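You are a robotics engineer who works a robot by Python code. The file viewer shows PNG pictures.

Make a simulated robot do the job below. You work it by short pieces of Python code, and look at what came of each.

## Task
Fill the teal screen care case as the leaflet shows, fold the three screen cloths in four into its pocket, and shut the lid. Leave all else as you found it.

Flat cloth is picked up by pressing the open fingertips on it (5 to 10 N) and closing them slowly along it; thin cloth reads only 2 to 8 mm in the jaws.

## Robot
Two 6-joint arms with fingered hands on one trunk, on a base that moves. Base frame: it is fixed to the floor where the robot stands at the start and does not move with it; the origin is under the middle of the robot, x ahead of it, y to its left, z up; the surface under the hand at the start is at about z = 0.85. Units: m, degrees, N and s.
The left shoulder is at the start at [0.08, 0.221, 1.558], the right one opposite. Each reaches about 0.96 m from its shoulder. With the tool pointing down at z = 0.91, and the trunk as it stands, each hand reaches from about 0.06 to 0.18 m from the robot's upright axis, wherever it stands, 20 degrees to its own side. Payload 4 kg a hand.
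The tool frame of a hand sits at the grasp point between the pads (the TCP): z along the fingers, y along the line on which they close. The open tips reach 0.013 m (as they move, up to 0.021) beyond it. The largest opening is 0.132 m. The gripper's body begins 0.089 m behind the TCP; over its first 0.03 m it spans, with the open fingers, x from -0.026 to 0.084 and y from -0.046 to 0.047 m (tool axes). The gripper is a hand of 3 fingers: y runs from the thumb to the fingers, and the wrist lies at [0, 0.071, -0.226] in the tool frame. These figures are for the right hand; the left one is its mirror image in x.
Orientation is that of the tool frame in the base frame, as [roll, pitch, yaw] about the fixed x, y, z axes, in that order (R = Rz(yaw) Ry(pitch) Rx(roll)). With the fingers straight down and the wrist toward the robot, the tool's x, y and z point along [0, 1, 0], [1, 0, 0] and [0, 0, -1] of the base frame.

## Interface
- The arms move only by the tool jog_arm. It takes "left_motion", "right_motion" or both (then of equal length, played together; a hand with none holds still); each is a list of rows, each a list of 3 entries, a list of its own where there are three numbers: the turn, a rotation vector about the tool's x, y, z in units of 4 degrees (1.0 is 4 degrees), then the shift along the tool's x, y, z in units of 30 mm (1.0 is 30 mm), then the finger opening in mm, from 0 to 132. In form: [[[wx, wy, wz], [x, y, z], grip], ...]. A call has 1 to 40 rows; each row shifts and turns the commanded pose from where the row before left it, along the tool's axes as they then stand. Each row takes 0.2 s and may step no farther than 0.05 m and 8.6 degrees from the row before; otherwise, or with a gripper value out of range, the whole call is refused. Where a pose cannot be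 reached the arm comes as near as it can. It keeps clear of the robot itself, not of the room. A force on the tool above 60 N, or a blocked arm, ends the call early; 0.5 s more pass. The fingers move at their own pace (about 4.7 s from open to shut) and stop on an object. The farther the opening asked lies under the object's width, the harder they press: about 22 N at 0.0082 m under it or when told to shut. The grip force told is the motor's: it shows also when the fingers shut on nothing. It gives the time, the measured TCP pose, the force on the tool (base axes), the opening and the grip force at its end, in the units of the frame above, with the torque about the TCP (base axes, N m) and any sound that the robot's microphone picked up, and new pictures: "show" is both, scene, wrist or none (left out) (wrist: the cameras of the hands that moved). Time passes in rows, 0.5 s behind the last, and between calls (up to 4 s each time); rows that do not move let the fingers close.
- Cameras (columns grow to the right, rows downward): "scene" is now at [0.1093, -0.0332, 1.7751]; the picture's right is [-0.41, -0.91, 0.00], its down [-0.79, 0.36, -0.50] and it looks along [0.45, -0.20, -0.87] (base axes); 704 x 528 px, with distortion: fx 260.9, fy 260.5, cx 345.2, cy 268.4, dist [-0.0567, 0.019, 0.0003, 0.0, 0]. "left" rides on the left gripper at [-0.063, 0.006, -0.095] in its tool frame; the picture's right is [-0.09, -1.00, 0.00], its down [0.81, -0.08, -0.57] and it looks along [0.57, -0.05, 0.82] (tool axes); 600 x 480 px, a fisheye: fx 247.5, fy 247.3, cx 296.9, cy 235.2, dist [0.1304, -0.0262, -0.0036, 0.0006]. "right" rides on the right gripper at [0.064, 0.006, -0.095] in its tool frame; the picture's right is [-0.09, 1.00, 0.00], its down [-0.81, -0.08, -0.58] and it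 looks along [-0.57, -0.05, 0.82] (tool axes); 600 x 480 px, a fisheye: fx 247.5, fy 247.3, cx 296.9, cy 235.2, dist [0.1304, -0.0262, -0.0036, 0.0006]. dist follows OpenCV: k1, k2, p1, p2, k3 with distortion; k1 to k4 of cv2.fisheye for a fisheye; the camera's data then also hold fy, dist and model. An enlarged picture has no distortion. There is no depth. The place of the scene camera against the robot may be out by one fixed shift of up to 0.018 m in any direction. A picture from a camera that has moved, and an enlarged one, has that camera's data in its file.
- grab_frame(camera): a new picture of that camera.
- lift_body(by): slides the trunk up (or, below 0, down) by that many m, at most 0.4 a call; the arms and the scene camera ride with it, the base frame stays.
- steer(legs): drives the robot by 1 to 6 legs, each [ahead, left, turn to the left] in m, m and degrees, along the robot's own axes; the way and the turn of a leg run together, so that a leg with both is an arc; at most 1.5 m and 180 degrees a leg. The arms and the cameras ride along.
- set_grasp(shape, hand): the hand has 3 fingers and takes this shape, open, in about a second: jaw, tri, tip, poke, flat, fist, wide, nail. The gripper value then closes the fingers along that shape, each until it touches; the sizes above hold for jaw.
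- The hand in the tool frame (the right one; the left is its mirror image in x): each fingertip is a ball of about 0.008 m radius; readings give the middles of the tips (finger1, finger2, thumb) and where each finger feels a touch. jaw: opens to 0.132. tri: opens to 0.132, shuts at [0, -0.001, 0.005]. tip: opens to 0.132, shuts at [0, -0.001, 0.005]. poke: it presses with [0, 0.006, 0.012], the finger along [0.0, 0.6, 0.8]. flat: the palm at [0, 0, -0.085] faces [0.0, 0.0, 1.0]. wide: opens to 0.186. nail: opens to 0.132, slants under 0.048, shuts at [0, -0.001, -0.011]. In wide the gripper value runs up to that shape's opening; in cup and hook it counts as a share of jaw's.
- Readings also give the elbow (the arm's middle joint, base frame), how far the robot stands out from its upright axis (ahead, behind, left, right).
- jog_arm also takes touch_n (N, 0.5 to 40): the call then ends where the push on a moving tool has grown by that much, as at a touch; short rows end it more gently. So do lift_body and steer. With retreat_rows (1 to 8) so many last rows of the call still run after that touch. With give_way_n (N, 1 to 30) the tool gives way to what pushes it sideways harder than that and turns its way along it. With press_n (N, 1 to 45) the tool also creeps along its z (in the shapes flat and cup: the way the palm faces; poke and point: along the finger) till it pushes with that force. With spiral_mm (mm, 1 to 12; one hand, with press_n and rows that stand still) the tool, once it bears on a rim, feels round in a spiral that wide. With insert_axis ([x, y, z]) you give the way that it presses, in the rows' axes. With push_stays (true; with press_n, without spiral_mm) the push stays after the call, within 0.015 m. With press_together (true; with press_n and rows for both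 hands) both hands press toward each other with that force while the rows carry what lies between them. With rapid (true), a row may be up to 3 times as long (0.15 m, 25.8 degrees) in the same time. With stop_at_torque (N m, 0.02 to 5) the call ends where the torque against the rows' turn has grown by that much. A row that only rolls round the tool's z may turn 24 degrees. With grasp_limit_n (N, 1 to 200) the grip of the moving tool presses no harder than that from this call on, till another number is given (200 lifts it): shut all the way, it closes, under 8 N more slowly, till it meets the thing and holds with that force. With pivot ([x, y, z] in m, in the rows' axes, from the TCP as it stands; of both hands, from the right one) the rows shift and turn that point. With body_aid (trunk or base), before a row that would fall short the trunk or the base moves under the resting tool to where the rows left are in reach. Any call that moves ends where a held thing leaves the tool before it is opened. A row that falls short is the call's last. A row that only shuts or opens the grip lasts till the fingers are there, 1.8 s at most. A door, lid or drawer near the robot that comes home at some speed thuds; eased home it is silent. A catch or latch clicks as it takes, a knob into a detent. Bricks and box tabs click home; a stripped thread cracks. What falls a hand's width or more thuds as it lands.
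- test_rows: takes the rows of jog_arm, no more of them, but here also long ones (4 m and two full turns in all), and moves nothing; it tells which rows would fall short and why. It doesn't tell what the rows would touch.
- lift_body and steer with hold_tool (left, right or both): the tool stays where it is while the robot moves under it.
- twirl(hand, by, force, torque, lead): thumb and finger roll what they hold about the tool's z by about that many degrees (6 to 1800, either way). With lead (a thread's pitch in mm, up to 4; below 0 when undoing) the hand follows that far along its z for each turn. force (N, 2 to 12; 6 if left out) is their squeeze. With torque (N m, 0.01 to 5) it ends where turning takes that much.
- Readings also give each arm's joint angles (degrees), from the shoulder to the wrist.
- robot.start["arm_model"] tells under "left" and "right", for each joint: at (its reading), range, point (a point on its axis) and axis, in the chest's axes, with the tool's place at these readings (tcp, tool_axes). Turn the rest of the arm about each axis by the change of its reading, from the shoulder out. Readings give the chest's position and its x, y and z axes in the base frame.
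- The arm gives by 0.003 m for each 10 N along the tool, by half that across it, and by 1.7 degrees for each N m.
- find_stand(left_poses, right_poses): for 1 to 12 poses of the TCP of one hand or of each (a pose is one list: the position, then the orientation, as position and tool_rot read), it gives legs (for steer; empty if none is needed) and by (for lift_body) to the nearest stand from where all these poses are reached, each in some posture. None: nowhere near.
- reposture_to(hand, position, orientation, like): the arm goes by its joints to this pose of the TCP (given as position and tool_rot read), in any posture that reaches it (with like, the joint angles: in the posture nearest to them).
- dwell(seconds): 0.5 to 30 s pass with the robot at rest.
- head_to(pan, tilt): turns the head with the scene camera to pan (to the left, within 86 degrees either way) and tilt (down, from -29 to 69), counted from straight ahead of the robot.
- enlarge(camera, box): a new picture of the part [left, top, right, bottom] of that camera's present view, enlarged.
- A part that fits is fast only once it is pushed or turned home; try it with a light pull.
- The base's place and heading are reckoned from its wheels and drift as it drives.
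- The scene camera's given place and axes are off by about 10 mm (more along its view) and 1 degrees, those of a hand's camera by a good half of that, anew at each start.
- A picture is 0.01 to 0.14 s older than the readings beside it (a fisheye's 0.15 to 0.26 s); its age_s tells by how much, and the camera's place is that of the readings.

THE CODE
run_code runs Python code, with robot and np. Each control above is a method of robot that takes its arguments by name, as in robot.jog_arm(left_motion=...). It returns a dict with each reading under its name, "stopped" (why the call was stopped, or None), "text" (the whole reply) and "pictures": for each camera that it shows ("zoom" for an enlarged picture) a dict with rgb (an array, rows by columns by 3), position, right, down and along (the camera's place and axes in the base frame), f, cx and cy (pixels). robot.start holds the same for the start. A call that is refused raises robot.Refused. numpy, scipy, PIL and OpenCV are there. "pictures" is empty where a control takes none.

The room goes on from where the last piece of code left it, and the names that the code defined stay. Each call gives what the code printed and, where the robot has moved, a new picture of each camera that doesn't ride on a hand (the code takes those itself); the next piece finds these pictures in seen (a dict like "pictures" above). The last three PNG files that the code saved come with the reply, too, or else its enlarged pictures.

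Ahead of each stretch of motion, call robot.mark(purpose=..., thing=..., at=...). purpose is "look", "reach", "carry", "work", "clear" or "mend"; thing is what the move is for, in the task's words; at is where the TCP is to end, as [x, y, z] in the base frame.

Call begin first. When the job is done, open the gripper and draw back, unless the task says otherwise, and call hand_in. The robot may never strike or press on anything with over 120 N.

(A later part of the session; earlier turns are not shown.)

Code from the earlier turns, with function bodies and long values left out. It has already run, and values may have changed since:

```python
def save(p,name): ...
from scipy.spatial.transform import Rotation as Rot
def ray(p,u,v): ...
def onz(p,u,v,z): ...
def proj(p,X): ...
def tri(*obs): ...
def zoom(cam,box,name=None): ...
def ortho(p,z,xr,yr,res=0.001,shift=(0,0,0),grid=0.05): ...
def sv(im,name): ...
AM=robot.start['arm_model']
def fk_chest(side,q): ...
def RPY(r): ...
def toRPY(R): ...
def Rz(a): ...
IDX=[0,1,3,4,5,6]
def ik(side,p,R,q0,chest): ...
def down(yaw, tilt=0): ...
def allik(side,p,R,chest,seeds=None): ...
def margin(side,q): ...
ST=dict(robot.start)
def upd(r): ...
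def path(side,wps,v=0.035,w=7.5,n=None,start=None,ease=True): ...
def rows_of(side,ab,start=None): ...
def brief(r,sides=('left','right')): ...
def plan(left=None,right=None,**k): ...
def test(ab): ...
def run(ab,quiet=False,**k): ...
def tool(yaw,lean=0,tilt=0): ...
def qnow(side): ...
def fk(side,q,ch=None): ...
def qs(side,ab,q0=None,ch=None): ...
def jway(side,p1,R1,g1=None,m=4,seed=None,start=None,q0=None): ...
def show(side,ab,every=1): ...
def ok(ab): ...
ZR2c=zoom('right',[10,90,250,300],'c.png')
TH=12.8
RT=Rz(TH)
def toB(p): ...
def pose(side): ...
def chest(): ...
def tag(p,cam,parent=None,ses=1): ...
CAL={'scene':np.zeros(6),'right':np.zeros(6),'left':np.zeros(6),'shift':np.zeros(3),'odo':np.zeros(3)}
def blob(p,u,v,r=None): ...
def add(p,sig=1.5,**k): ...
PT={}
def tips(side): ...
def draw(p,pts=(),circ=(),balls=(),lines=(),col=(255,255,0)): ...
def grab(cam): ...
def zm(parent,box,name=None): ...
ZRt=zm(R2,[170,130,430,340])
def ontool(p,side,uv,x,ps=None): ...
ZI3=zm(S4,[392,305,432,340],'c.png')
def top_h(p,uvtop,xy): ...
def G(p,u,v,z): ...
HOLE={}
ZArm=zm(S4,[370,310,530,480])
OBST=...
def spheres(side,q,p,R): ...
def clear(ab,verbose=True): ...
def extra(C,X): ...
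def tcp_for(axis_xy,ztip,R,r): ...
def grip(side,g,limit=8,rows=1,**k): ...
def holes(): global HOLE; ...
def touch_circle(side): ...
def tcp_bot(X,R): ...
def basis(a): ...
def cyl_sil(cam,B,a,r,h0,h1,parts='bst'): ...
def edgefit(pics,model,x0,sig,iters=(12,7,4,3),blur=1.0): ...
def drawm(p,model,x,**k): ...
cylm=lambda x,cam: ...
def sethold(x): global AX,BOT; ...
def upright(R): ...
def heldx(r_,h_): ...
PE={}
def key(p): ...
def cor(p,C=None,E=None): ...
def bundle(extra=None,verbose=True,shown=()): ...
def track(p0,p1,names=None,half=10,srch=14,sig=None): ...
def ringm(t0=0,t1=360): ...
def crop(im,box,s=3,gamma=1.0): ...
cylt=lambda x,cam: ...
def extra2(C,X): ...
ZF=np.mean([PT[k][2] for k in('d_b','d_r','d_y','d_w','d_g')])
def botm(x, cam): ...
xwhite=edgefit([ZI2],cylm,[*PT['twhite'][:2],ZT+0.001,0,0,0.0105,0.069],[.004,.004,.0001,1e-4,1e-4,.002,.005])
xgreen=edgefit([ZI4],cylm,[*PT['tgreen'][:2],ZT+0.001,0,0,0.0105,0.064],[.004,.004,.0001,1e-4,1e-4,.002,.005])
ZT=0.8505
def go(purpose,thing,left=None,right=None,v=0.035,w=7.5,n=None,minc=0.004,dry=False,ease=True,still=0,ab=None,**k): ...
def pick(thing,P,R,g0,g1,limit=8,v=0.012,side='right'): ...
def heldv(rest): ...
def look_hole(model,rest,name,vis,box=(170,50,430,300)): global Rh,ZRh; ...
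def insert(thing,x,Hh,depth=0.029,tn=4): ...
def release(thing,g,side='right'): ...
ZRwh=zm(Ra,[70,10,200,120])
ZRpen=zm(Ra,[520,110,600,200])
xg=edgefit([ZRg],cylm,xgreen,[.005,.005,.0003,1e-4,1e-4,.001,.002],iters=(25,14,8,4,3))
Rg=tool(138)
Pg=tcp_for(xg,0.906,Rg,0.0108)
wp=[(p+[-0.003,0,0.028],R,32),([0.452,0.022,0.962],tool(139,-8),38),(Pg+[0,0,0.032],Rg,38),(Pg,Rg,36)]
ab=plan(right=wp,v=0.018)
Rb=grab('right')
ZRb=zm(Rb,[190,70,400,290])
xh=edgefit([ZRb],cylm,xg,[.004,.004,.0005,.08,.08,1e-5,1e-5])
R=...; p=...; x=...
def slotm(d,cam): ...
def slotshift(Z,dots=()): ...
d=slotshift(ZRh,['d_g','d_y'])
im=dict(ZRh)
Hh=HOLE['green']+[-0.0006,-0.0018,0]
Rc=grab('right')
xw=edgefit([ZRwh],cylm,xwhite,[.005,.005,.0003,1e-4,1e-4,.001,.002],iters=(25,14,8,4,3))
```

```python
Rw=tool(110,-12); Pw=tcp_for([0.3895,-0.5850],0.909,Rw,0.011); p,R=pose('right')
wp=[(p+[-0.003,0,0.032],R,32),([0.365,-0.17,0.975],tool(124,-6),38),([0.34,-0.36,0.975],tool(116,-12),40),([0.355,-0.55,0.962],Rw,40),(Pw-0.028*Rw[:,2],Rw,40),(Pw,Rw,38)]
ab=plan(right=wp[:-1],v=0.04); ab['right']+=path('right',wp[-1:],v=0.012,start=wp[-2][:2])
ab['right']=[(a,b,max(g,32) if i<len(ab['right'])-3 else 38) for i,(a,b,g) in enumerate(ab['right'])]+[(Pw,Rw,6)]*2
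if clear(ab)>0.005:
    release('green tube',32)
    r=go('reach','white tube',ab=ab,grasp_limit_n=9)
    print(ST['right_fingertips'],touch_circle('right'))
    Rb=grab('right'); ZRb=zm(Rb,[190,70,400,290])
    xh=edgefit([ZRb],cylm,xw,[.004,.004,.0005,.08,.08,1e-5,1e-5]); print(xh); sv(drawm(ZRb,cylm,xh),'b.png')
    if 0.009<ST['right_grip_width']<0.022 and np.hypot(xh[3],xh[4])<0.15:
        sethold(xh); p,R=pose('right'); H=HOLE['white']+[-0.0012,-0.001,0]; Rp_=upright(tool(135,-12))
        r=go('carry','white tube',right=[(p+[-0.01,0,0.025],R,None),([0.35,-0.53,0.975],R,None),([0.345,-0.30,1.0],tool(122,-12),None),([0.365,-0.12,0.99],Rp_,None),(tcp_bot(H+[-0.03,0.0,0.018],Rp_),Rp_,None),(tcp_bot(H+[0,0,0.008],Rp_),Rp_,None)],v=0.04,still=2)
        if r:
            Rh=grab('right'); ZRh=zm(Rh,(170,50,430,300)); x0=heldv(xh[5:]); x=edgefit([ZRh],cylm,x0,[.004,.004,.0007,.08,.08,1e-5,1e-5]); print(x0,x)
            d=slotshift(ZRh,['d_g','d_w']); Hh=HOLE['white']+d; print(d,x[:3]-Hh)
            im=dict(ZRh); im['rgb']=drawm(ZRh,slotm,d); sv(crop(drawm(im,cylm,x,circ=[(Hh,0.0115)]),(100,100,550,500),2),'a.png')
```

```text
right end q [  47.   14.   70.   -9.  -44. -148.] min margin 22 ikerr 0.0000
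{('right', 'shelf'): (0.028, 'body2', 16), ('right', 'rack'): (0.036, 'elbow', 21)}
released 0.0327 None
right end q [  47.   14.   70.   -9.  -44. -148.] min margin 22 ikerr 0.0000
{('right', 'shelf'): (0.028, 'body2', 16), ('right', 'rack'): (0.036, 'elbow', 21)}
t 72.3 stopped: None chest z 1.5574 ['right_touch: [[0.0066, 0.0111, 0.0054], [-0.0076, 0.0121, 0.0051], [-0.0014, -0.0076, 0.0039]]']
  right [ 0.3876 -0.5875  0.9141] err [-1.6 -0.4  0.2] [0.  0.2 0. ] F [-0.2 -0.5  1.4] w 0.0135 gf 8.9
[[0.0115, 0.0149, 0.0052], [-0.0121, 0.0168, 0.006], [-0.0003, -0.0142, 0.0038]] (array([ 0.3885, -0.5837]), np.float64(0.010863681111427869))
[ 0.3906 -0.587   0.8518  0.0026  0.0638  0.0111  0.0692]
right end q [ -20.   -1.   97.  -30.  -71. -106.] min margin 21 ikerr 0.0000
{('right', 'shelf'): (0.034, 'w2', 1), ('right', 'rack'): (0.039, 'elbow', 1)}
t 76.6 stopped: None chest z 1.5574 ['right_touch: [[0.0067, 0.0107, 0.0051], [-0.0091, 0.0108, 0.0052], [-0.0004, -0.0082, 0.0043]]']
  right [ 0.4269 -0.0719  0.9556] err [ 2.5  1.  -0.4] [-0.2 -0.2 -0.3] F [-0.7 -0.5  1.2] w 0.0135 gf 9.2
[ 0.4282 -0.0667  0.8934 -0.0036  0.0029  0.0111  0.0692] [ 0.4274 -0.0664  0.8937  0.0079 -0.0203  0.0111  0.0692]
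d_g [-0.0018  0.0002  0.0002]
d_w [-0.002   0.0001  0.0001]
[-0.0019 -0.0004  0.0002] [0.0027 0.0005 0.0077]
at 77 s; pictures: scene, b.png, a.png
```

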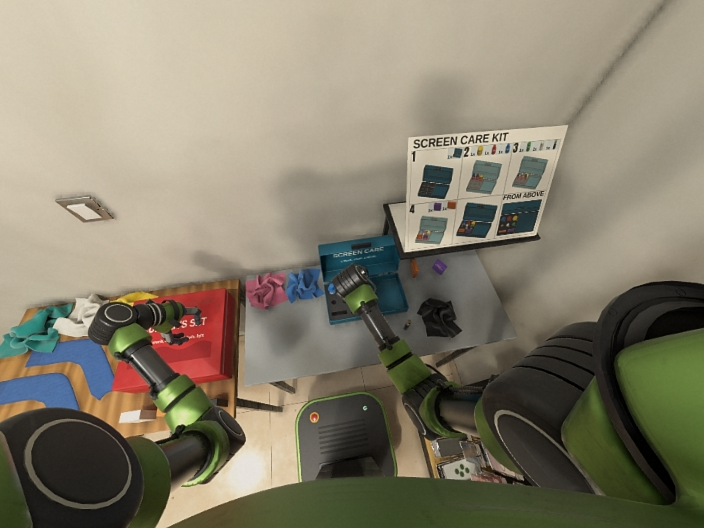

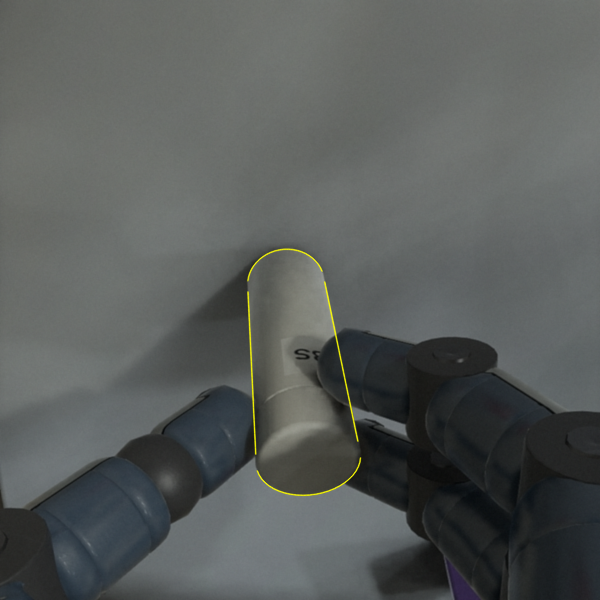

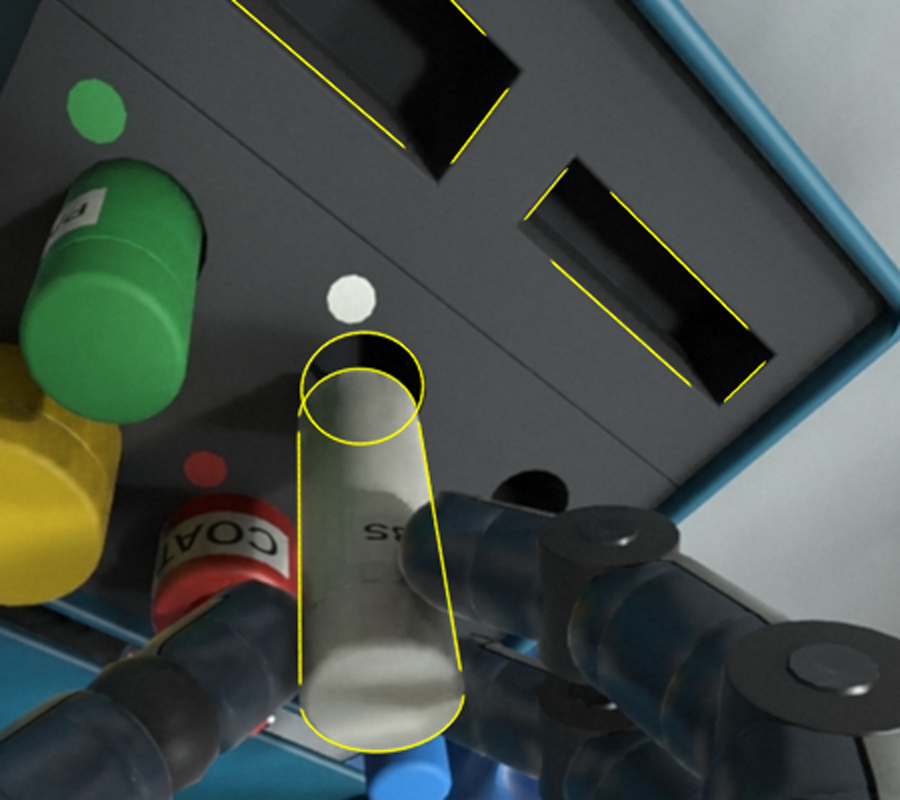

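```python
Hh=HOLE['white']+[-0.0019,-0.0001,0]
r=insert('white tube',x,Hh)
Rc=grab('right'); ZRc=zm(Rc,[170,50,430,300],'a.png')
def brm(x,cam):
    a=[x[3],x[4],1]
    return cyl_sil(cam,x[:3],a,x[5],0,x[6],'bs')+cyl_sil(cam,x[:3],a,x[7],x[8]-0.007,x[8],'t')
xp=edgefit([ZI3,ZRpen,ZRt],brm,[0.292,-0.2697,ZT+0.001,0,0,0.0075,0.05,0.008,0.073],[.004,.004,.001,1e-4,1e-4,.002,1e-4,.002,.005]); print(xp)
rings=[(xp[:3]+[0,0,h],xp[5]) for h in(0.045,0.05,0.055,0.06)]
sv(np.hstack([crop(drawm(ZRpen,brm,xp,circ=rings),(320,420,560,600),3),crop(drawm(ZI3,brm,xp),(190,210,370,390),3)]),'b.png')
```

```text
right end q [ -21.   -1.   91.  -33.  -66. -101.] min margin 44 ikerr 0.0000
{}
t 79.3 stopped: stopped in row 9 (right hand): the force on the tool changed by as much as was asked; the commanded pose now lies on the row's line, as far along as the tool got chest z 1.5574 ['right_touch: [[0.0076, 0.0105, 0.0051], [-0.0078, 0.0113, 0.0042], [-0.0009, -0.0077, 0.0041]]']
  right [ 0.4237 -0.0711  0.9214] err [-0.  -0.2  2.6] [-0.   0.1 -0.1] F [-0.   0.1  2. ] w 0.0139 gf 8.9
bottom - hole [-0.0002 -0.0003 -0.0264]
[ 0.2915 -0.2692  0.8526 -0.      0.      0.0072  0.05    0.0082  0.0705]
at 79 s; pictures: scene, a.png, b.png
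```

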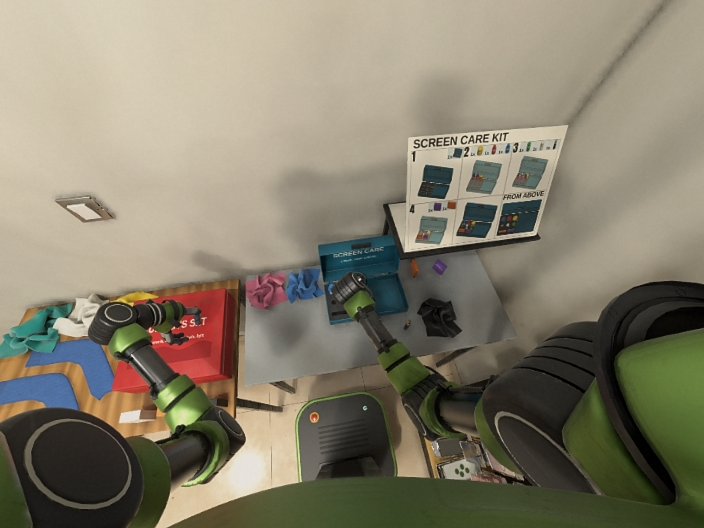

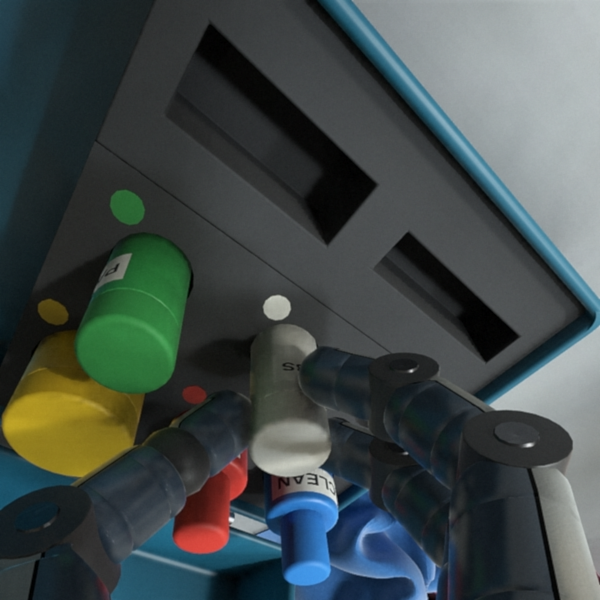

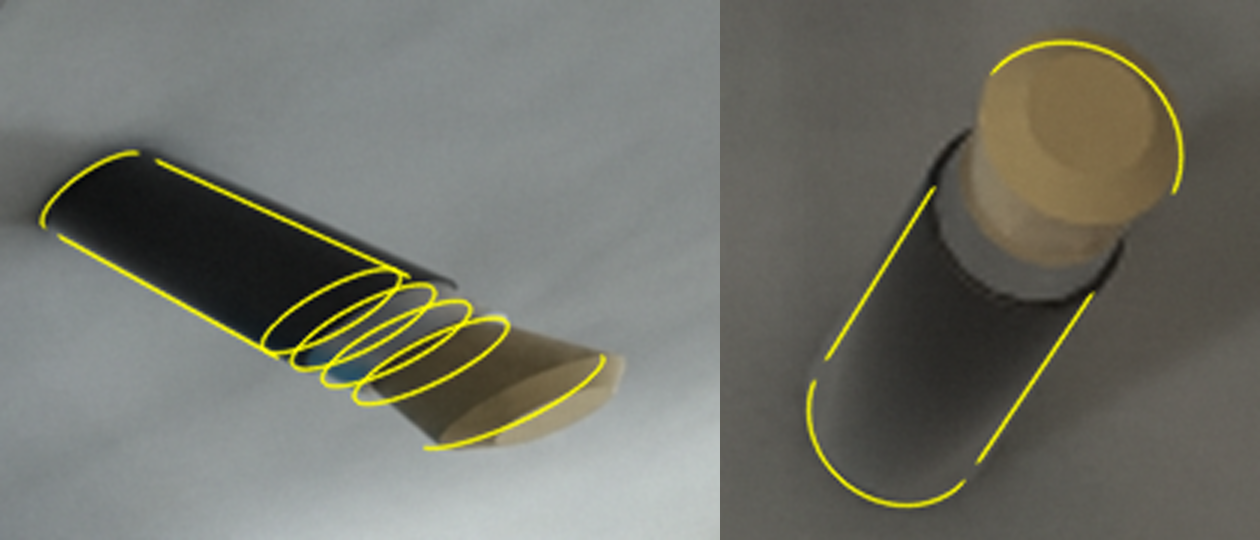

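```python
xp=np.r_[0.2915,-0.2692,0.8515,0,0,0.0078,0.05,0.0085,0.071]
Rn=tool(132); Pn=tcp_for(xp,0.8945,Rn,0.0078); p,R=pose('right')
wp=[(p+[-0.003,0,0.032],R,32),([0.36,-0.14,0.972],tool(134,-6),34),([0.30,-0.255,0.962],Rn,36),(Pn+[0,0,0.04],Rn,36),(Pn,Rn,34)]
ab=plan(right=wp[:-1],v=0.035); ab['right']+=path('right',wp[-1:],v=0.014,start=wp[-2][:2])
ab['right']=[(a,b,34) for i,(a,b,g) in enumerate(ab['right'])]+[(Pn,Rn,1)]*2
if clear(ab)>0.005:
    release('white tube',31)
    r=go('reach','brush',ab=ab,grasp_limit_n=9)
    print(ST['right_fingertips'],ST.get('right_touch'))
    Rb=grab('right'); ZRb=zm(Rb,[190,70,400,290])
    xh=edgefit([ZRb],brm,xp,[.004,.004,.0005,.08,.08,.0005,1e-5,.0005,.002]); print(xh); sv(crop(drawm(ZRb,brm,xh),(150,200,450,560),2),'b.png')
```

```text
right end q [   5.  -19.  105.  -31.  -58. -126.] min margin 32 ikerr 0.0000
{}
released 0.0294 None
right end q [   5.  -19.  105.  -31.  -58. -126.] min margin 32 ikerr 0.0000
{}
t 85.5 stopped: None chest z 1.5574 ['right_touch: [[0.0066, 0.0075, 0.005], [-0.0062, 0.0072, 0.0054], [0.0002, -0.0051, 0.0043]]']
  right [ 0.294  -0.2713  0.8988] err [ 0.8 -0.2 -0.7] [ 0.3 -0.2  0.4] F [-0.4 -0.6  1.1] w 0.0053 gf 7.2
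[[0.0116, 0.0104, 0.0063], [-0.0118, 0.0106, 0.005], [-0.0004, -0.0124, 0.0043]] [[0.0066, 0.0075, 0.005], [-0.0062, 0.0072, 0.0054], [0.0002, -0.0051, 0.0043]]
[ 0.2942 -0.2697  0.8515 -0.0089  0.0334  0.0078  0.05    0.0083  0.0698]
at 85 s; pictures: scene, b.png
```

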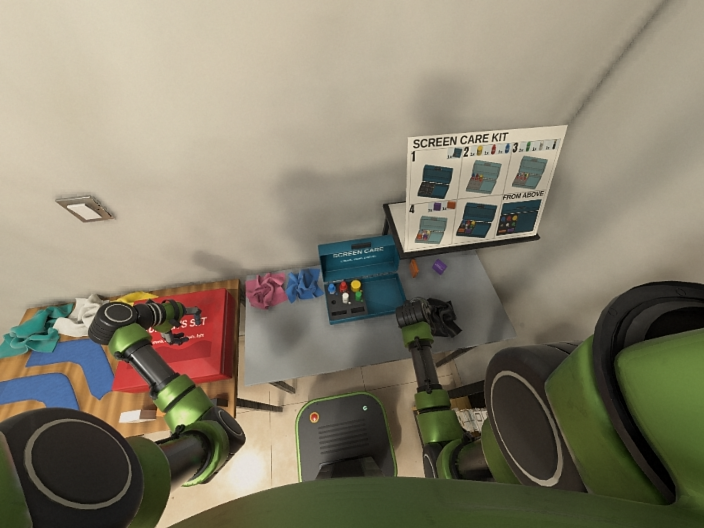

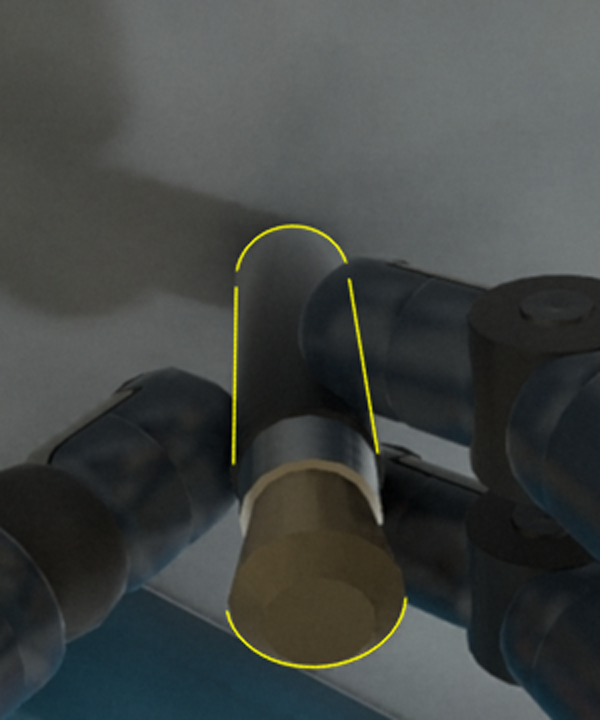

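```python
sethold(xh); p,R=pose('right'); H=HOLE['pen']+[-0.0025,-0.0005,0]; Rp_=upright(tool(135))
r=go('carry','brush',right=[(p+[0.002,0.003,0.035],R,None),([0.325,-0.19,0.968],R,None),([0.365,-0.05,0.968],Rp_,None),(tcp_bot(H+[-0.02,0.0,0.018],Rp_),Rp_,None),(tcp_bot(H+[0,0,0.008],Rp_),Rp_,None)],v=0.035,still=2)
if r:
    Rh=grab('right'); ZRh=zm(Rh,(170,50,430,300)); x0=heldv(xh[5:]); x=edgefit([ZRh],brm,x0,[.003,.003,.0005,.05,.05]+[1e-5]*4,iters=(6,4,3)); print(x0,x)
    d=slotshift(ZRh,['d_g','d_w']); Hh=HOLE['pen']+d; print(d,x[:3]-Hh)
    im=dict(ZRh); im['rgb']=drawm(ZRh,slotm,d); sv(np.hstack([crop(drawm(im,brm,x,circ=[(Hh,0.0086)]),(180,200,400,520),2.5,0.6),crop(ZRh['rgb'],(180,200,400,520),2.5,0.6)]),'a.png')
```

```text
right end q [ -29.    8.   84.  -37.  -82. -103.] min margin 28 ikerr 0.0000
{}
t 88.6 stopped: None chest z 1.5574 ['right_touch: [[0.007, 0.0079, 0.0049], [-0.0063, 0.0066, 0.0051], [0.0004, -0.0055, 0.0039]]']
  right [ 0.4253 -0.0259  0.9401] err [ 1.5 -0.4 -1. ] [-0.1  0.2 -0.3] F [-0.4 -0.6  0.9] w 0.0059 gf 9.1
[ 0.4248 -0.0228  0.8929  0.0031  0.0021  0.0078  0.05    0.0083  0.0698] [ 0.4253 -0.023   0.8929 -0.0117  0.0118  0.0078  0.05    0.0083  0.0698]
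d_g [-0.0013  0.0011  0.0004]
d_w [-0.0014  0.0005  0.0003]
[-0.0013  0.0001  0.0004] [ 0.0007 -0.0013  0.0067]
at 89 s; pictures: scene, a.png
```

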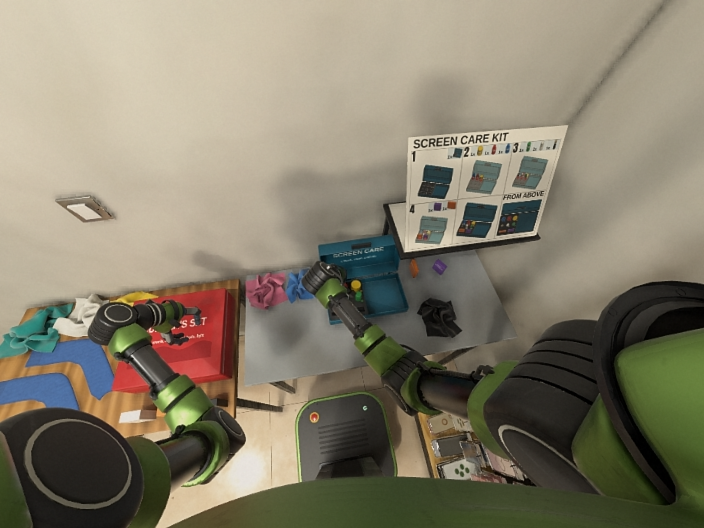

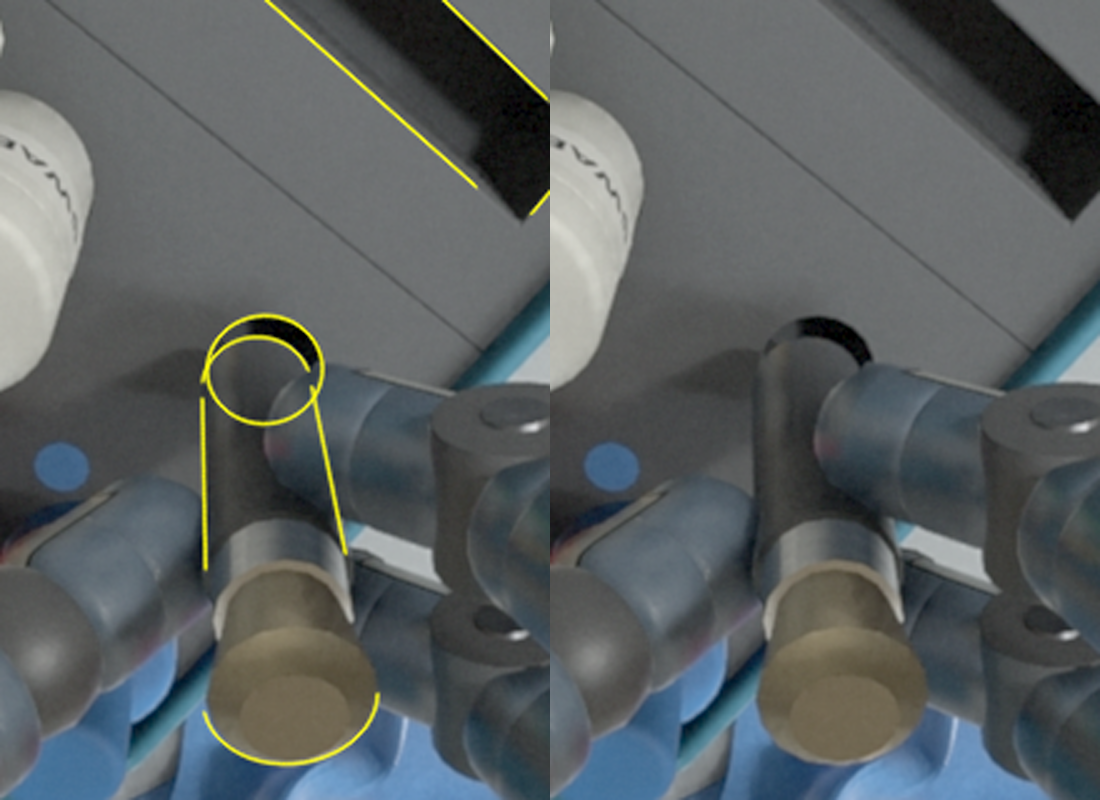

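```python
r=insert('brush',x,Hh,depth=0.021,tn=3.5)
Rc=grab('right'); ZRc=zm(Rc,[170,50,430,300],'a.png')
for k in sorted(PT):
    if k[:2] in('o_','p_') or k in('pbl','pbr','pfl','pfr','obl','obr','ofl','ofr','shfl','shbl','lfl'): print(k,PT[k])
```

```text
right end q [ -29.    9.   78.  -36.  -78. -100.] min margin 34 ikerr 0.0000
{}
t 90.4 stopped: None chest z 1.5574 ['right_touch: [[0.0071, 0.0076, 0.0053], [-0.0057, 0.0067, 0.0049], [-0.0005, -0.0046, 0.0036]]']
  right [ 0.4251 -0.0246  0.9124] err [-0.1  0.6  0.1] [-0.  -0.2 -0.1] F [-0.1 -0.2  1. ] w 0.0059 gf 9.8
bottom - hole [ 0.0001  0.0005 -0.0209]
lfl [ 0.4249 -0.2382  1.169 ]
o_bnl [ 0.495  -0.358   0.8504]
o_bnr [ 0.4953 -0.3682  0.8514]
o_tfl [ 0.5484 -0.3566  0.9087]
o_tfr [ 0.5485 -0.3678  0.9088]
o_tnl [ 0.4943 -0.3576  0.9081]
o_tnr [ 0.4949 -0.3683  0.9069]
obl [ 0.387  -0.0075  0.886 ]
obr [ 0.3879 -0.0643  0.8858]
ofl [ 0.3733 -0.0081  0.8854]
ofr [ 0.3743 -0.0646  0.8858]
p_bfl [ 0.5288 -0.4518  0.8505]
p_bnl [ 0.4889 -0.4751  0.8509]
p_tfl [ 0.528  -0.451   0.9066]
p_tnl [ 0.4895 -0.4762  0.904 ]
p_tnr [ 0.4968 -0.4892  0.9058]
pbl [ 0.39   -0.0799  0.8859]
pbr [ 0.3914 -0.1288  0.8855]
pfl [ 0.3717 -0.08    0.8855]
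pfr [ 0.372  -0.1293  0.8856]
shbl [ 0.6311 -0.2244  1.1555]
shfl [ 0.4274 -0.2344  1.1312]
at 90 s; pictures: scene, a.png
```

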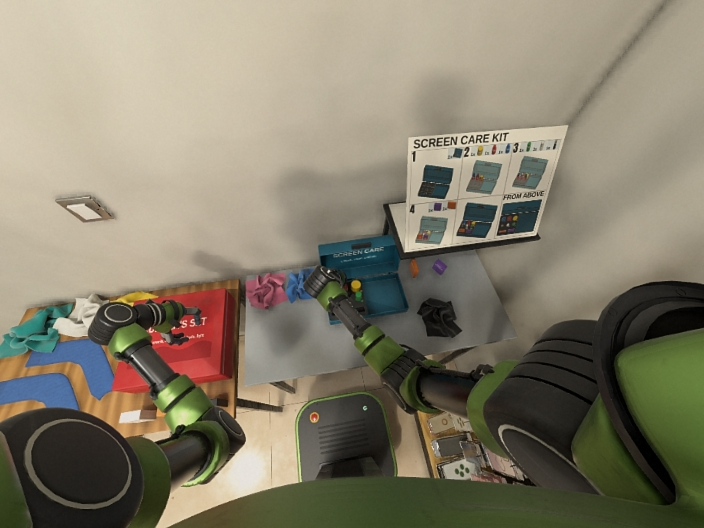

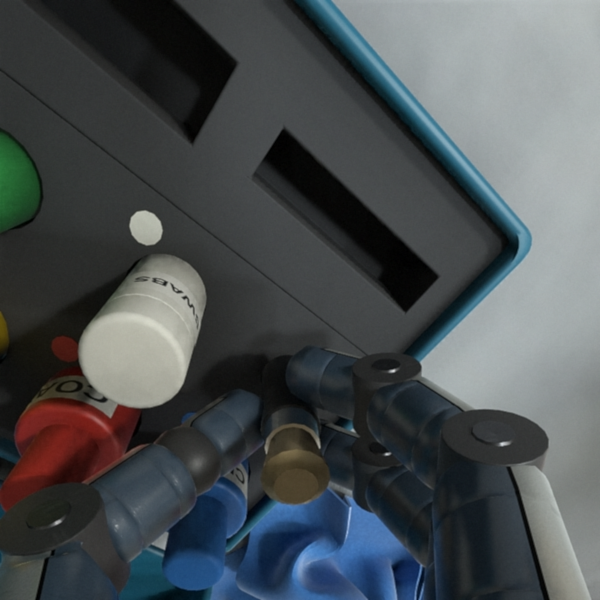

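```python
for n,uv,xx in[('thumb ip',(45,508),0.011),('thumb dip',(186,456),0),('thumb tip',(232,420),0),('f dip',(387,363),0.0205),('f pip',(490,432),0.023),('f tip',(315,373),0.012)]: print(n,ontool(ZRc,'right',uv,xx))
print(ST['right_fingertips'])
for L in(30,35,40,45):
  for nm,P,yaw in(('purple',[0.510,-0.472,0.897],120.3),('orange',[0.512,-0.363,0.899],90.6),('slotP',[0.381,-0.104,0.925],180),('slotO',[0.381,-0.04,0.925],180)):
    R=tool(yaw,-L); q,e=ik('right',P,R,[20,10,0,80,-20,-40,-120],chest())
    S=spheres('right',q,np.array(P),R); lo,hi=OBST['shelf']
    print(L,nm,np.round(q[IDX]),'%.4f'%e,min((round(float(np.linalg.norm(np.maximum(np.maximum(np.array(lo)-c,c-np.array(hi)),0))-r),3),n) for n,c,r in S))
```

```text
thumb ip [ 0.011  -0.0434 -0.0421]
thumb dip [ 0.     -0.0238 -0.0128]
thumb tip [ 0.     -0.0135  0.0031]
f dip [ 0.0205  0.0268 -0.0117]
f pip [ 0.023   0.0373 -0.0457]
f tip [0.012  0.0107 0.0037]
[[0.0116, 0.0104, 0.0063], [-0.0124, 0.0098, 0.0048], [0.0005, -0.0114, 0.004]]
30 purple [  36.   16.   60.   10.  -29. -151.] 0.0000 (-0.007, 'wrist')
30 orange [ 14.   7.  74. -43. -51. -74.] 0.0000 (-0.022, 'wrist')
30 slotP [  -2.  -10.   99.   22.  -47. -172.] 0.0329 (0.05, 'w2')
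30 slotO [  -8.   -9.   95.   25.  -43. -172.] 0.0006 (0.072, 'wrist')
35 purple [  38.   16.   59.   22.  -26. -160.] 0.0000 (0.011, 'wrist')
35 orange [ 14.   5.  74. -46. -46. -68.] 0.0000 (-0.004, 'wrist')
35 slotP [  -1.  -10.   98.   26.  -47. -172.] 0.0443 (0.048, 'w2')
35 slotO [  -7.   -9.   95.   29.  -42. -172.] 0.0129 (0.07, 'wrist')
40 purple [  39.   16.   57.   35.  -24. -170.] 0.0000 (0.029, 'wrist')
40 orange [ 15.   3.  74. -49. -41. -62.] 0.0000 (0.015, 'wrist')
40 slotP [   0.  -10.   97.   30.  -47. -172.] 0.0557 (0.045, 'w2')
40 slotO [  -6.  -10.   94.   33.  -41. -172.] 0.0253 (0.069, 'wrist')
45 purple [  40.   14.   58.   40.  -23. -172.] 0.0128 (0.037, 'wrist')
45 orange [ 15.   1.  74. -54. -36. -54.] 0.0000 (0.035, 'wrist')
45 slotP [   2.  -10.   97.   34.  -48. -172.] 0.0669 (0.042, 'w2')
45 slotO [  -5.  -10.   94.   37.  -41. -172.] 0.0379 (0.067, 'wrist')
at 90 s; pictures: none, as the robot has not moved
```

```python
OBST['shelf']=([0.412,-0.68,1.13],[0.64,-0.224,1.5])
cp,cR=chest()
def ikw(side,p,R,q0,ch):
    old=AM[side]['range'][6]; AM[side]['range'][6]=[-260,260]
    q,e=ik(side,p,R,q0,ch); AM[side]['range'][6]=old; return q,e
for du,dv,dz in[(0,0,0),(0,0,-0.1),(0,0,-0.15),(0,0,-0.2),(0,-0.06,-0.1),(0.06,0,-0.1),(-0.08,0,-0.15),(0,-0.1,0)]:
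    ch=(cp+[du,dv,dz],cR); out=[]
    for nm,P,yaw,L in(('purple',[0.508,-0.473,0.896],120.3,34),('orange',[0.508,-0.363,0.898],90.6,38),('slotP',[0.381,-0.108,0.92],180,34),('slotO',[0.381,-0.048,0.922],180,38)):
        R=tool(yaw,-L); q,e=ikw('right',P,R,[20,10,0,80,-10,-40,-130],ch); out.append((np.round(q[IDX]).astype(int).tolist(),round(e,3)))
    print((du,dv,dz),out)
```

```text
(0, 0, 0) [([37, 16, 60, 20, -27, -158], np.float64(0.0)), ([15, 3, 75, -47, -43, -65], np.float64(0.0)), ([7, -9, 93, 41, -49, -192], np.float64(0.0)), ([-2, -9, 92, 41, -43, -184], np.float64(0.0))]
(0, 0, -0.1) [([37, 12, 82, 12, -44, -150], np.float64(0.0)), ([15, 0, 95, -37, -56, -80], np.float64(0.0)), ([7, -10, 111, 34, -62, -179], np.float64(0.0)), ([-2, -10, 110, 33, -56, -171], np.float64(0.0))]
(0, 0, -0.15) [([37, 12, 90, 11, -52, -147], np.float64(0.0)), ([15, 0, 103, -34, -62, -86], np.float64(0.0)), ([7, -9, 118, 32, -69, -174], np.float64(0.0)), ([-2, -10, 117, 30, -64, -166], np.float64(0.0))]
(0, 0, -0.2) [([37, 13, 96, 10, -60, -146], np.float64(0.0)), ([15, 2, 110, -32, -69, -91], np.float64(0.0)), ([7, -7, 124, 31, -77, -169], np.float64(0.0)), ([-2, -7, 124, 28, -71, -161], np.float64(0.0))]
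(0, -0.06, -0.1) [([31, 7, 89, 5, -45, -140], np.float64(0.0)), ([6, -1, 97, -42, -61, -72], np.float64(0.0)), ([-4, -10, 111, 27, -57, -169], np.float64(0.0)), ([-13, -9, 109, 24, -51, -159], np.float64(0.0))]
(0.06, 0, -0.1) [([42, 5, 91, 17, -47, -156], np.float64(0.0)), ([17, -9, 104, -35, -54, -83], np.float64(0.0)), ([8, -19, 118, 36, -62, -182], np.float64(0.0)), ([-2, -20, 117, 33, -55, -172], np.float64(0.0))]
(-0.08, 0, -0.15) [([32, 23, 74, 6, -47, -142], np.float64(0.0)), ([12, 12, 88, -37, -61, -82], np.float64(0.0)), ([5, 3, 105, 31, -68, -173], np.float64(0.0)), ([-1, 3, 105, 30, -63, -167], np.float64(0.0))]
(0, -0.1, 0) [([26, 6, 72, 0, -28, -133], np.float64(0.0)), ([0, 1, 77, -52, -54, -53], np.float64(0.0)), ([-11, -8, 92, 28, -39, -170], np.float64(0.0)), ([-19, -6, 89, 24, -33, -160], np.float64(0.0))]
at 90 s; pictures: none, as the robot has not moved
```

```python
def boxtcp(c,head,ztip,off,R): 
    h=np.radians(head); return np.r_[c[0]+off*np.cos(h),c[1]+off*np.sin(h),ztip]-0.005*R[:,2]
CP=np.array([0.5128,-0.4702]); CO=np.array([0.5216,-0.3627])
Rpu=tool(120.3,-34); Ppu=boxtcp(CP,30.3,0.894,-0.003,Rpu)
Ror=tool(90.6,-38); Por=boxtcp(CO,0.6,0.8955,-0.006,Ror)
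FL=[20,10,0,80,-150,35,10]; NF=[20,10,0,80,-10,-40,-130]
for nm,P,R in[('pu',Ppu,Rpu),('pu pre',Ppu-0.04*Rpu[:,2],Rpu),('pu front',[0.42,-0.48,0.945],Rpu),('pu front2',[0.40,-0.42,0.96],tool(135,-34)),('mid',[0.36,-0.3,0.98],tool(150,-34)),('mid2',[0.35,-0.2,0.98],tool(170,-34)),('slot',[0.381,-0.108,0.945],tool(180,-34))]:
    print(nm,[(np.round(q[IDX]).astype(int).tolist(),round(float(e),3)) for q,e in(ik('right',P,R,s,chest()) for s in(NF,FL))])
def jline(side,q0,q1,m):
    out=[]
    for i in range(1,m+1):
        a,b,_=fk(side,q0+(q1-q0)*i/m); out.append((a,b,None))
    return out
qa,_=ik('right',[0.41,-0.03,0.97],tool(135),qnow('right'),chest()); qb,_=ik('right',[0.40,-0.42,0.96],tool(135,-34),FL,chest())
for a,b,_ in jline('right',qa,qb,10): print(a,b[:,2],b[:,1])
qa,_=ik('right',[0.40,-0.44,0.96],Rpu,NF,chest()); qb,_=ik('right',[0.36,-0.13,0.975],tool(180,-34),FL,chest()); print(qa,qb)
for a,b,_ in jline('right',qa,qb,10): print(a,b[:,2],b[:,1])
```

```text
pu [([37, 15, 60, 19, -27, -158], 0.0), ([37, 15, 60, -161, 27, 22], 0.0)]
pu pre [([40, 12, 71, 19, -34, -158], 0.0), ([40, 12, 71, -161, 34, 22], 0.0)]
pu front [([46, 3, 84, 23, -41, -164], 0.0), ([46, 3, 84, -157, 41, 16], 0.0)]
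pu front2 [([42, -2, 94, 27, -50, -172], 0.019), ([45, -2, 92, -146, 50, 1], 0.0)]
mid [([31, -13, 109, 27, -55, -172], 0.031), ([37, -13, 107, -143, 57, -4], 0.0)]
mid2 [([14, -16, 112, 26, -58, -172], 0.05), ([24, -15, 108, -140, 61, -11], 0.0)]
slot [([0, -11, 102, 26, -50, -172], 0.04), ([7, -10, 98, -141, 52, -8], 0.0)]
[ 0.4947 -0.0931  0.9923] [ 0.3205 -0.027  -0.9469] [-0.5837  0.7816 -0.2198]
[ 0.557  -0.1576  1.0293] [ 0.5757 -0.0711 -0.8146] [-0.4566  0.7984 -0.3924]
[ 0.5961 -0.2142  1.0693] [ 0.7502 -0.0901 -0.6551] [-0.3622  0.7728 -0.5211]
[ 0.615  -0.2585  1.1008] [ 0.8506 -0.0636 -0.522 ] [-0.3215  0.7226 -0.6119]
[ 0.6175 -0.2917  1.115 ] [ 0.8909  0.0037 -0.4542] [-0.342   0.6634 -0.6655]
[ 0.6058 -0.3186  1.108 ] [ 0.8802  0.0909 -0.4658] [-0.4189  0.6098 -0.6727]
[ 0.5792 -0.3442  1.0817] [ 0.8202  0.1769 -0.5441] [-0.5341  0.5776 -0.6173]
[ 0.5361 -0.371   1.0423] [ 0.7112  0.252  -0.6563] [-0.6533  0.5817 -0.4845]
[ 0.4756 -0.3976  0.9988] [ 0.562   0.3208 -0.7624] [-0.7284  0.6287 -0.2723]
[ 0.4  -0.42  0.96] [ 0.3954  0.3954 -0.829 ] [-0.7071  0.7071  0.    ]
[  43.6968   -3.8905    0.       94.5183   19.7808  -43.1371 -159.5926] [  11.4249  -12.8292    0.      105.5638 -140.4733   58.9032   -8.9727]
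[ 0.4171 -0.4688  0.9733] [ 0.5596  0.0875 -0.8242] [-0.3754  0.9132 -0.158 ]
[ 0.4408 -0.4831  1.0033] [ 0.6552 -0.0657 -0.7526] [-0.2969  0.8936 -0.3365]
[ 0.4692 -0.4739  1.042 ] [ 0.7601 -0.1309 -0.6365] [-0.273   0.8245 -0.4956]
[ 0.4968 -0.4375  1.0781] [ 0.85   -0.0844 -0.52  ] [-0.304   0.7273 -0.6152]
[ 0.516  -0.3777  1.1004] [ 0.8909  0.0608 -0.4501] [-0.3892  0.6129 -0.6876]
[ 0.5193 -0.3049  1.1021] [ 0.8524  0.2579 -0.4549] [-0.5216  0.4803 -0.7051]
[ 0.5027 -0.2335  1.0828] [ 0.7216  0.4442 -0.5311] [-0.6826  0.3286 -0.6527]
[ 0.4667 -0.1764  1.0487] [ 0.5111  0.5663 -0.6465] [-0.8404  0.1716 -0.5141]
[ 0.4165 -0.1415  1.0096] [ 0.2558  0.601  -0.7572] [-0.9568  0.0453 -0.2872]
[ 0.36  -0.13   0.975] [ 0.      0.5592 -0.829 ] [-1. -0.  0.]
at 90 s; pictures: none, as the robot has not moved
```

```python
print('rack corner',tri((cor(ZArm),231,293),(cor(ZR2c),440,146)))
print('base lamp',tri((cor(ZArm),92,294),(cor(ZR2c),556,218)))
for uv in[(183,450),(160,290),(130,252)]: print('base edge',G(ZArm,*uv,0.30))
for uv in[(231,293),(290,510)]: print('rack edge',G(ZArm,*uv,0.15))
for z in(0.5,0.8,1.1): print(z,G(ZArm,280,330,z),G(ZArm,380,310,z),G(ZArm,420,305,z),G(ZArm,460,420,z))
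ch=(cp+[0,-0.115,0],cR)
for nm,P,R in[('pu',Ppu,Rpu),('or',Por,Ror),('slotP',[0.381,-0.107,0.92],tool(180.7,-34)),('slotP hi',[0.36,-0.12,0.97],tool(180,-34)),('slotO',[0.381,-0.042,0.92],tool(180.7,-38))]:
    q,e=ikw('right',P,R,NF,ch); print(nm,np.round(q[IDX]),fk('right',q,ch)[2][3])
```

```text
rack corner (array([ 0.0312, -0.3974,  0.0841]), [0.0002, 0.0002])
base lamp (array([ 0.0674, -0.1138,  0.2727]), [0.0001, 0.0001])
base edge [-0.1671 -0.212   0.3   ]
base edge [ 0.0547 -0.2286  0.3   ]
base edge [ 0.1202 -0.1904  0.3   ]
rack edge [ 0.0312 -0.3824  0.15  ]
rack edge [-0.2938 -0.3897  0.15  ]
0.5 [-0.0248 -0.3592  0.5   ] [-0.023  -0.5126  0.5   ] [-0.0259 -0.5734  0.5   ] [-0.1663 -0.5716  0.5   ]
0.8 [-0.011  -0.2771  0.8   ] [-0.0096 -0.3949  0.8   ] [-0.0118 -0.4416  0.8   ] [-0.1196 -0.4402  0.8   ]
1.1 [ 0.0029 -0.195   1.1   ] [ 0.0039 -0.2772  1.1   ] [ 0.0023 -0.3098  1.1   ] [-0.073  -0.3088  1.1   ]
pu [  24.    5.   74.   -3.  -28. -129.] [ 0.0629 -0.3425  1.1876]
or [ -3.   2.  77. -53. -56. -51.] [ 0.0462 -0.311   1.1839]
slotP [ -14.   -8.   92.   26.  -38. -167.] [-0.0139 -0.3166  1.181 ]
slotP hi [ -13.  -12.  104.   22.  -45. -163.] [-0.045  -0.3235  1.1834]
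slotO [ -23.   -5.   87.   22.  -32. -157.] [ 0.0041 -0.311   1.1808]
at 90 s; pictures: none, as the robot has not moved
```

```python
p,R=pose('right')
wp=[(p+[0,0,0.03],R,25),([0.405,-0.05,0.975],tool(133,-5),30),([0.365,-0.20,0.975],tool(126,-22),36),([0.365,-0.34,0.965],Rpu,38)]
ab=plan(right=wp,v=0.035); ab['right']=[(a,b,max(g,25)) for a,b,g in ab['right']]
if clear(ab)>0.005:
    release('brush',25)
    r=go('reach','purple dust sticker box',ab=ab)
    S5=grab('scene'); Z5=zm(S5,[315,262,395,328],'a.png')
    robot.mark(purpose='reach',thing='purple dust sticker box',at=toB([0.365,-0.45,0.965]))
    r=upd(robot.steer(legs=[[0,-0.11,0]])); brief(r); print(r['robot x, y, heading'],chest()[0],pose('right')[0],pose('left')[0])
```

```text
right end q [  33.  -18.  108.    8.  -40. -144.] min margin 28 ikerr 0.0000
{('right', 'shelf'): (0.046, 'body', 7)}
released 0.0244 None
right end q [  33.  -18.  108.    8.  -40. -144.] min margin 28 ikerr 0.0000
{('right', 'shelf'): (0.046, 'body', 7)}
t 95.0 stopped: None chest z 1.5574 []
  right [ 0.3649 -0.3415  0.9647] err [-0.1 -1.5 -0.3] [-0.1  0.3  0.1] F [ 0.  -0.1  1.3] w 0.0366 gf 0.0
t 97.1 stopped: None chest z 1.5574
  left [0.4073, 0.2404, 1.0207] [-179.8, -0.1, -147.6] F [0.2, 0.1, 1.0] w 0.0396 gf 0.0 q [38.8, 0.9, 0.0, 106.2, 40.5, -99.2, 105.7]
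  right [0.2569, -0.52, 0.9652] [180.0, 33.6, -162.3] F [0.1, -0.7, 1.3] w 0.0366 gf 0.0 q [33.4, -17.5, 0.0, 107.9, 8.4, -40.6, -144.8]
[-0.0993, -0.0682, -12.3] [-0.081  -0.0865  1.5574] [ 0.3657 -0.4502  0.9652] [0.3439 0.3247 1.0207]
at 97 s; pictures: scene, a.png
```

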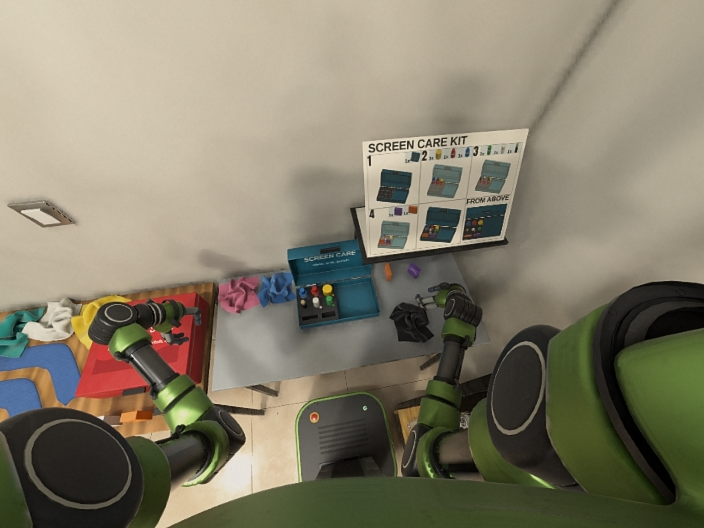

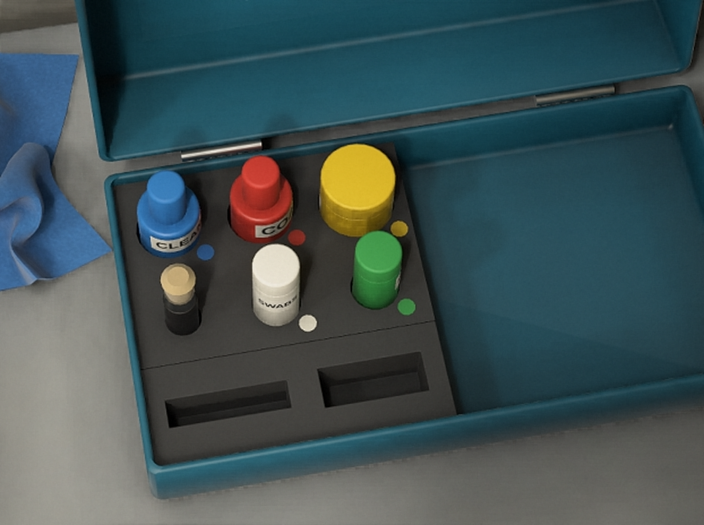

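```python
RT0=Rz(TH); SES={0:(RT0,np.zeros(3)),1:(RT0,np.zeros(3)),2:(RT0,np.zeros(3))}; CUR=2; TT=np.zeros(3)
def toB(p): return (RT.T@(np.array(p,float)-TT)).round(4).tolist()
def pose(side): return RT@np.array(ST[side+'_position'],float)+TT,RT@RPY(ST[side+'_tool_rot'])
def chest(): return RT@np.array(ST['chest position'],float)+TT,RT@np.array(ST['chest axes'],float).T
def cor(p,C=None,E=None):
    C=C or CAL; E=PE if E is None else E; c=C[p['cam']]+E.get(key(p),0); Rp=p['Rp']
    M=Rp@Rot.from_rotvec(c[3:]).as_matrix()@Rp.T
    pos=np.array(p['position'])+Rp@c[:3]
    if p['cam']=='scene': pos=pos+(C['shift'] if p['ses']==0 else Rz(-12.7)@C['shift'])
    if p['ses']==0:
        O=Rz(np.degrees(C['odo'][2])); pos=O@pos+np.r_[C['odo'][:2],0]; M=O@M
    A,t=SES[p['ses']]; M=A@M; q=dict(p); q['position']=A@pos+t
    for k in('right','down','along'): q[k]=M@np.array(p[k])
    return q
def grab(cam):
    p=robot.grab_frame(camera=cam)['pictures'][cam]; return tag(p,cam,None,CUR)
def zm(parent,box,name=None):
    p=zoom(parent['cam'],box,name); return tag(p,parent['cam'],parent,parent['ses'])
S6=grab('scene'); Z6=zm(S6,[282,235,432,347],'a.png'); Z6s=zm(S6,[340,190,520,300],'b.png')
Rd=grab('right'); ZRd=zm(Rd,[200,150,400,330],'c.png')
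```

```text
at 97 s; pictures: a.png, b.png, c.png
```

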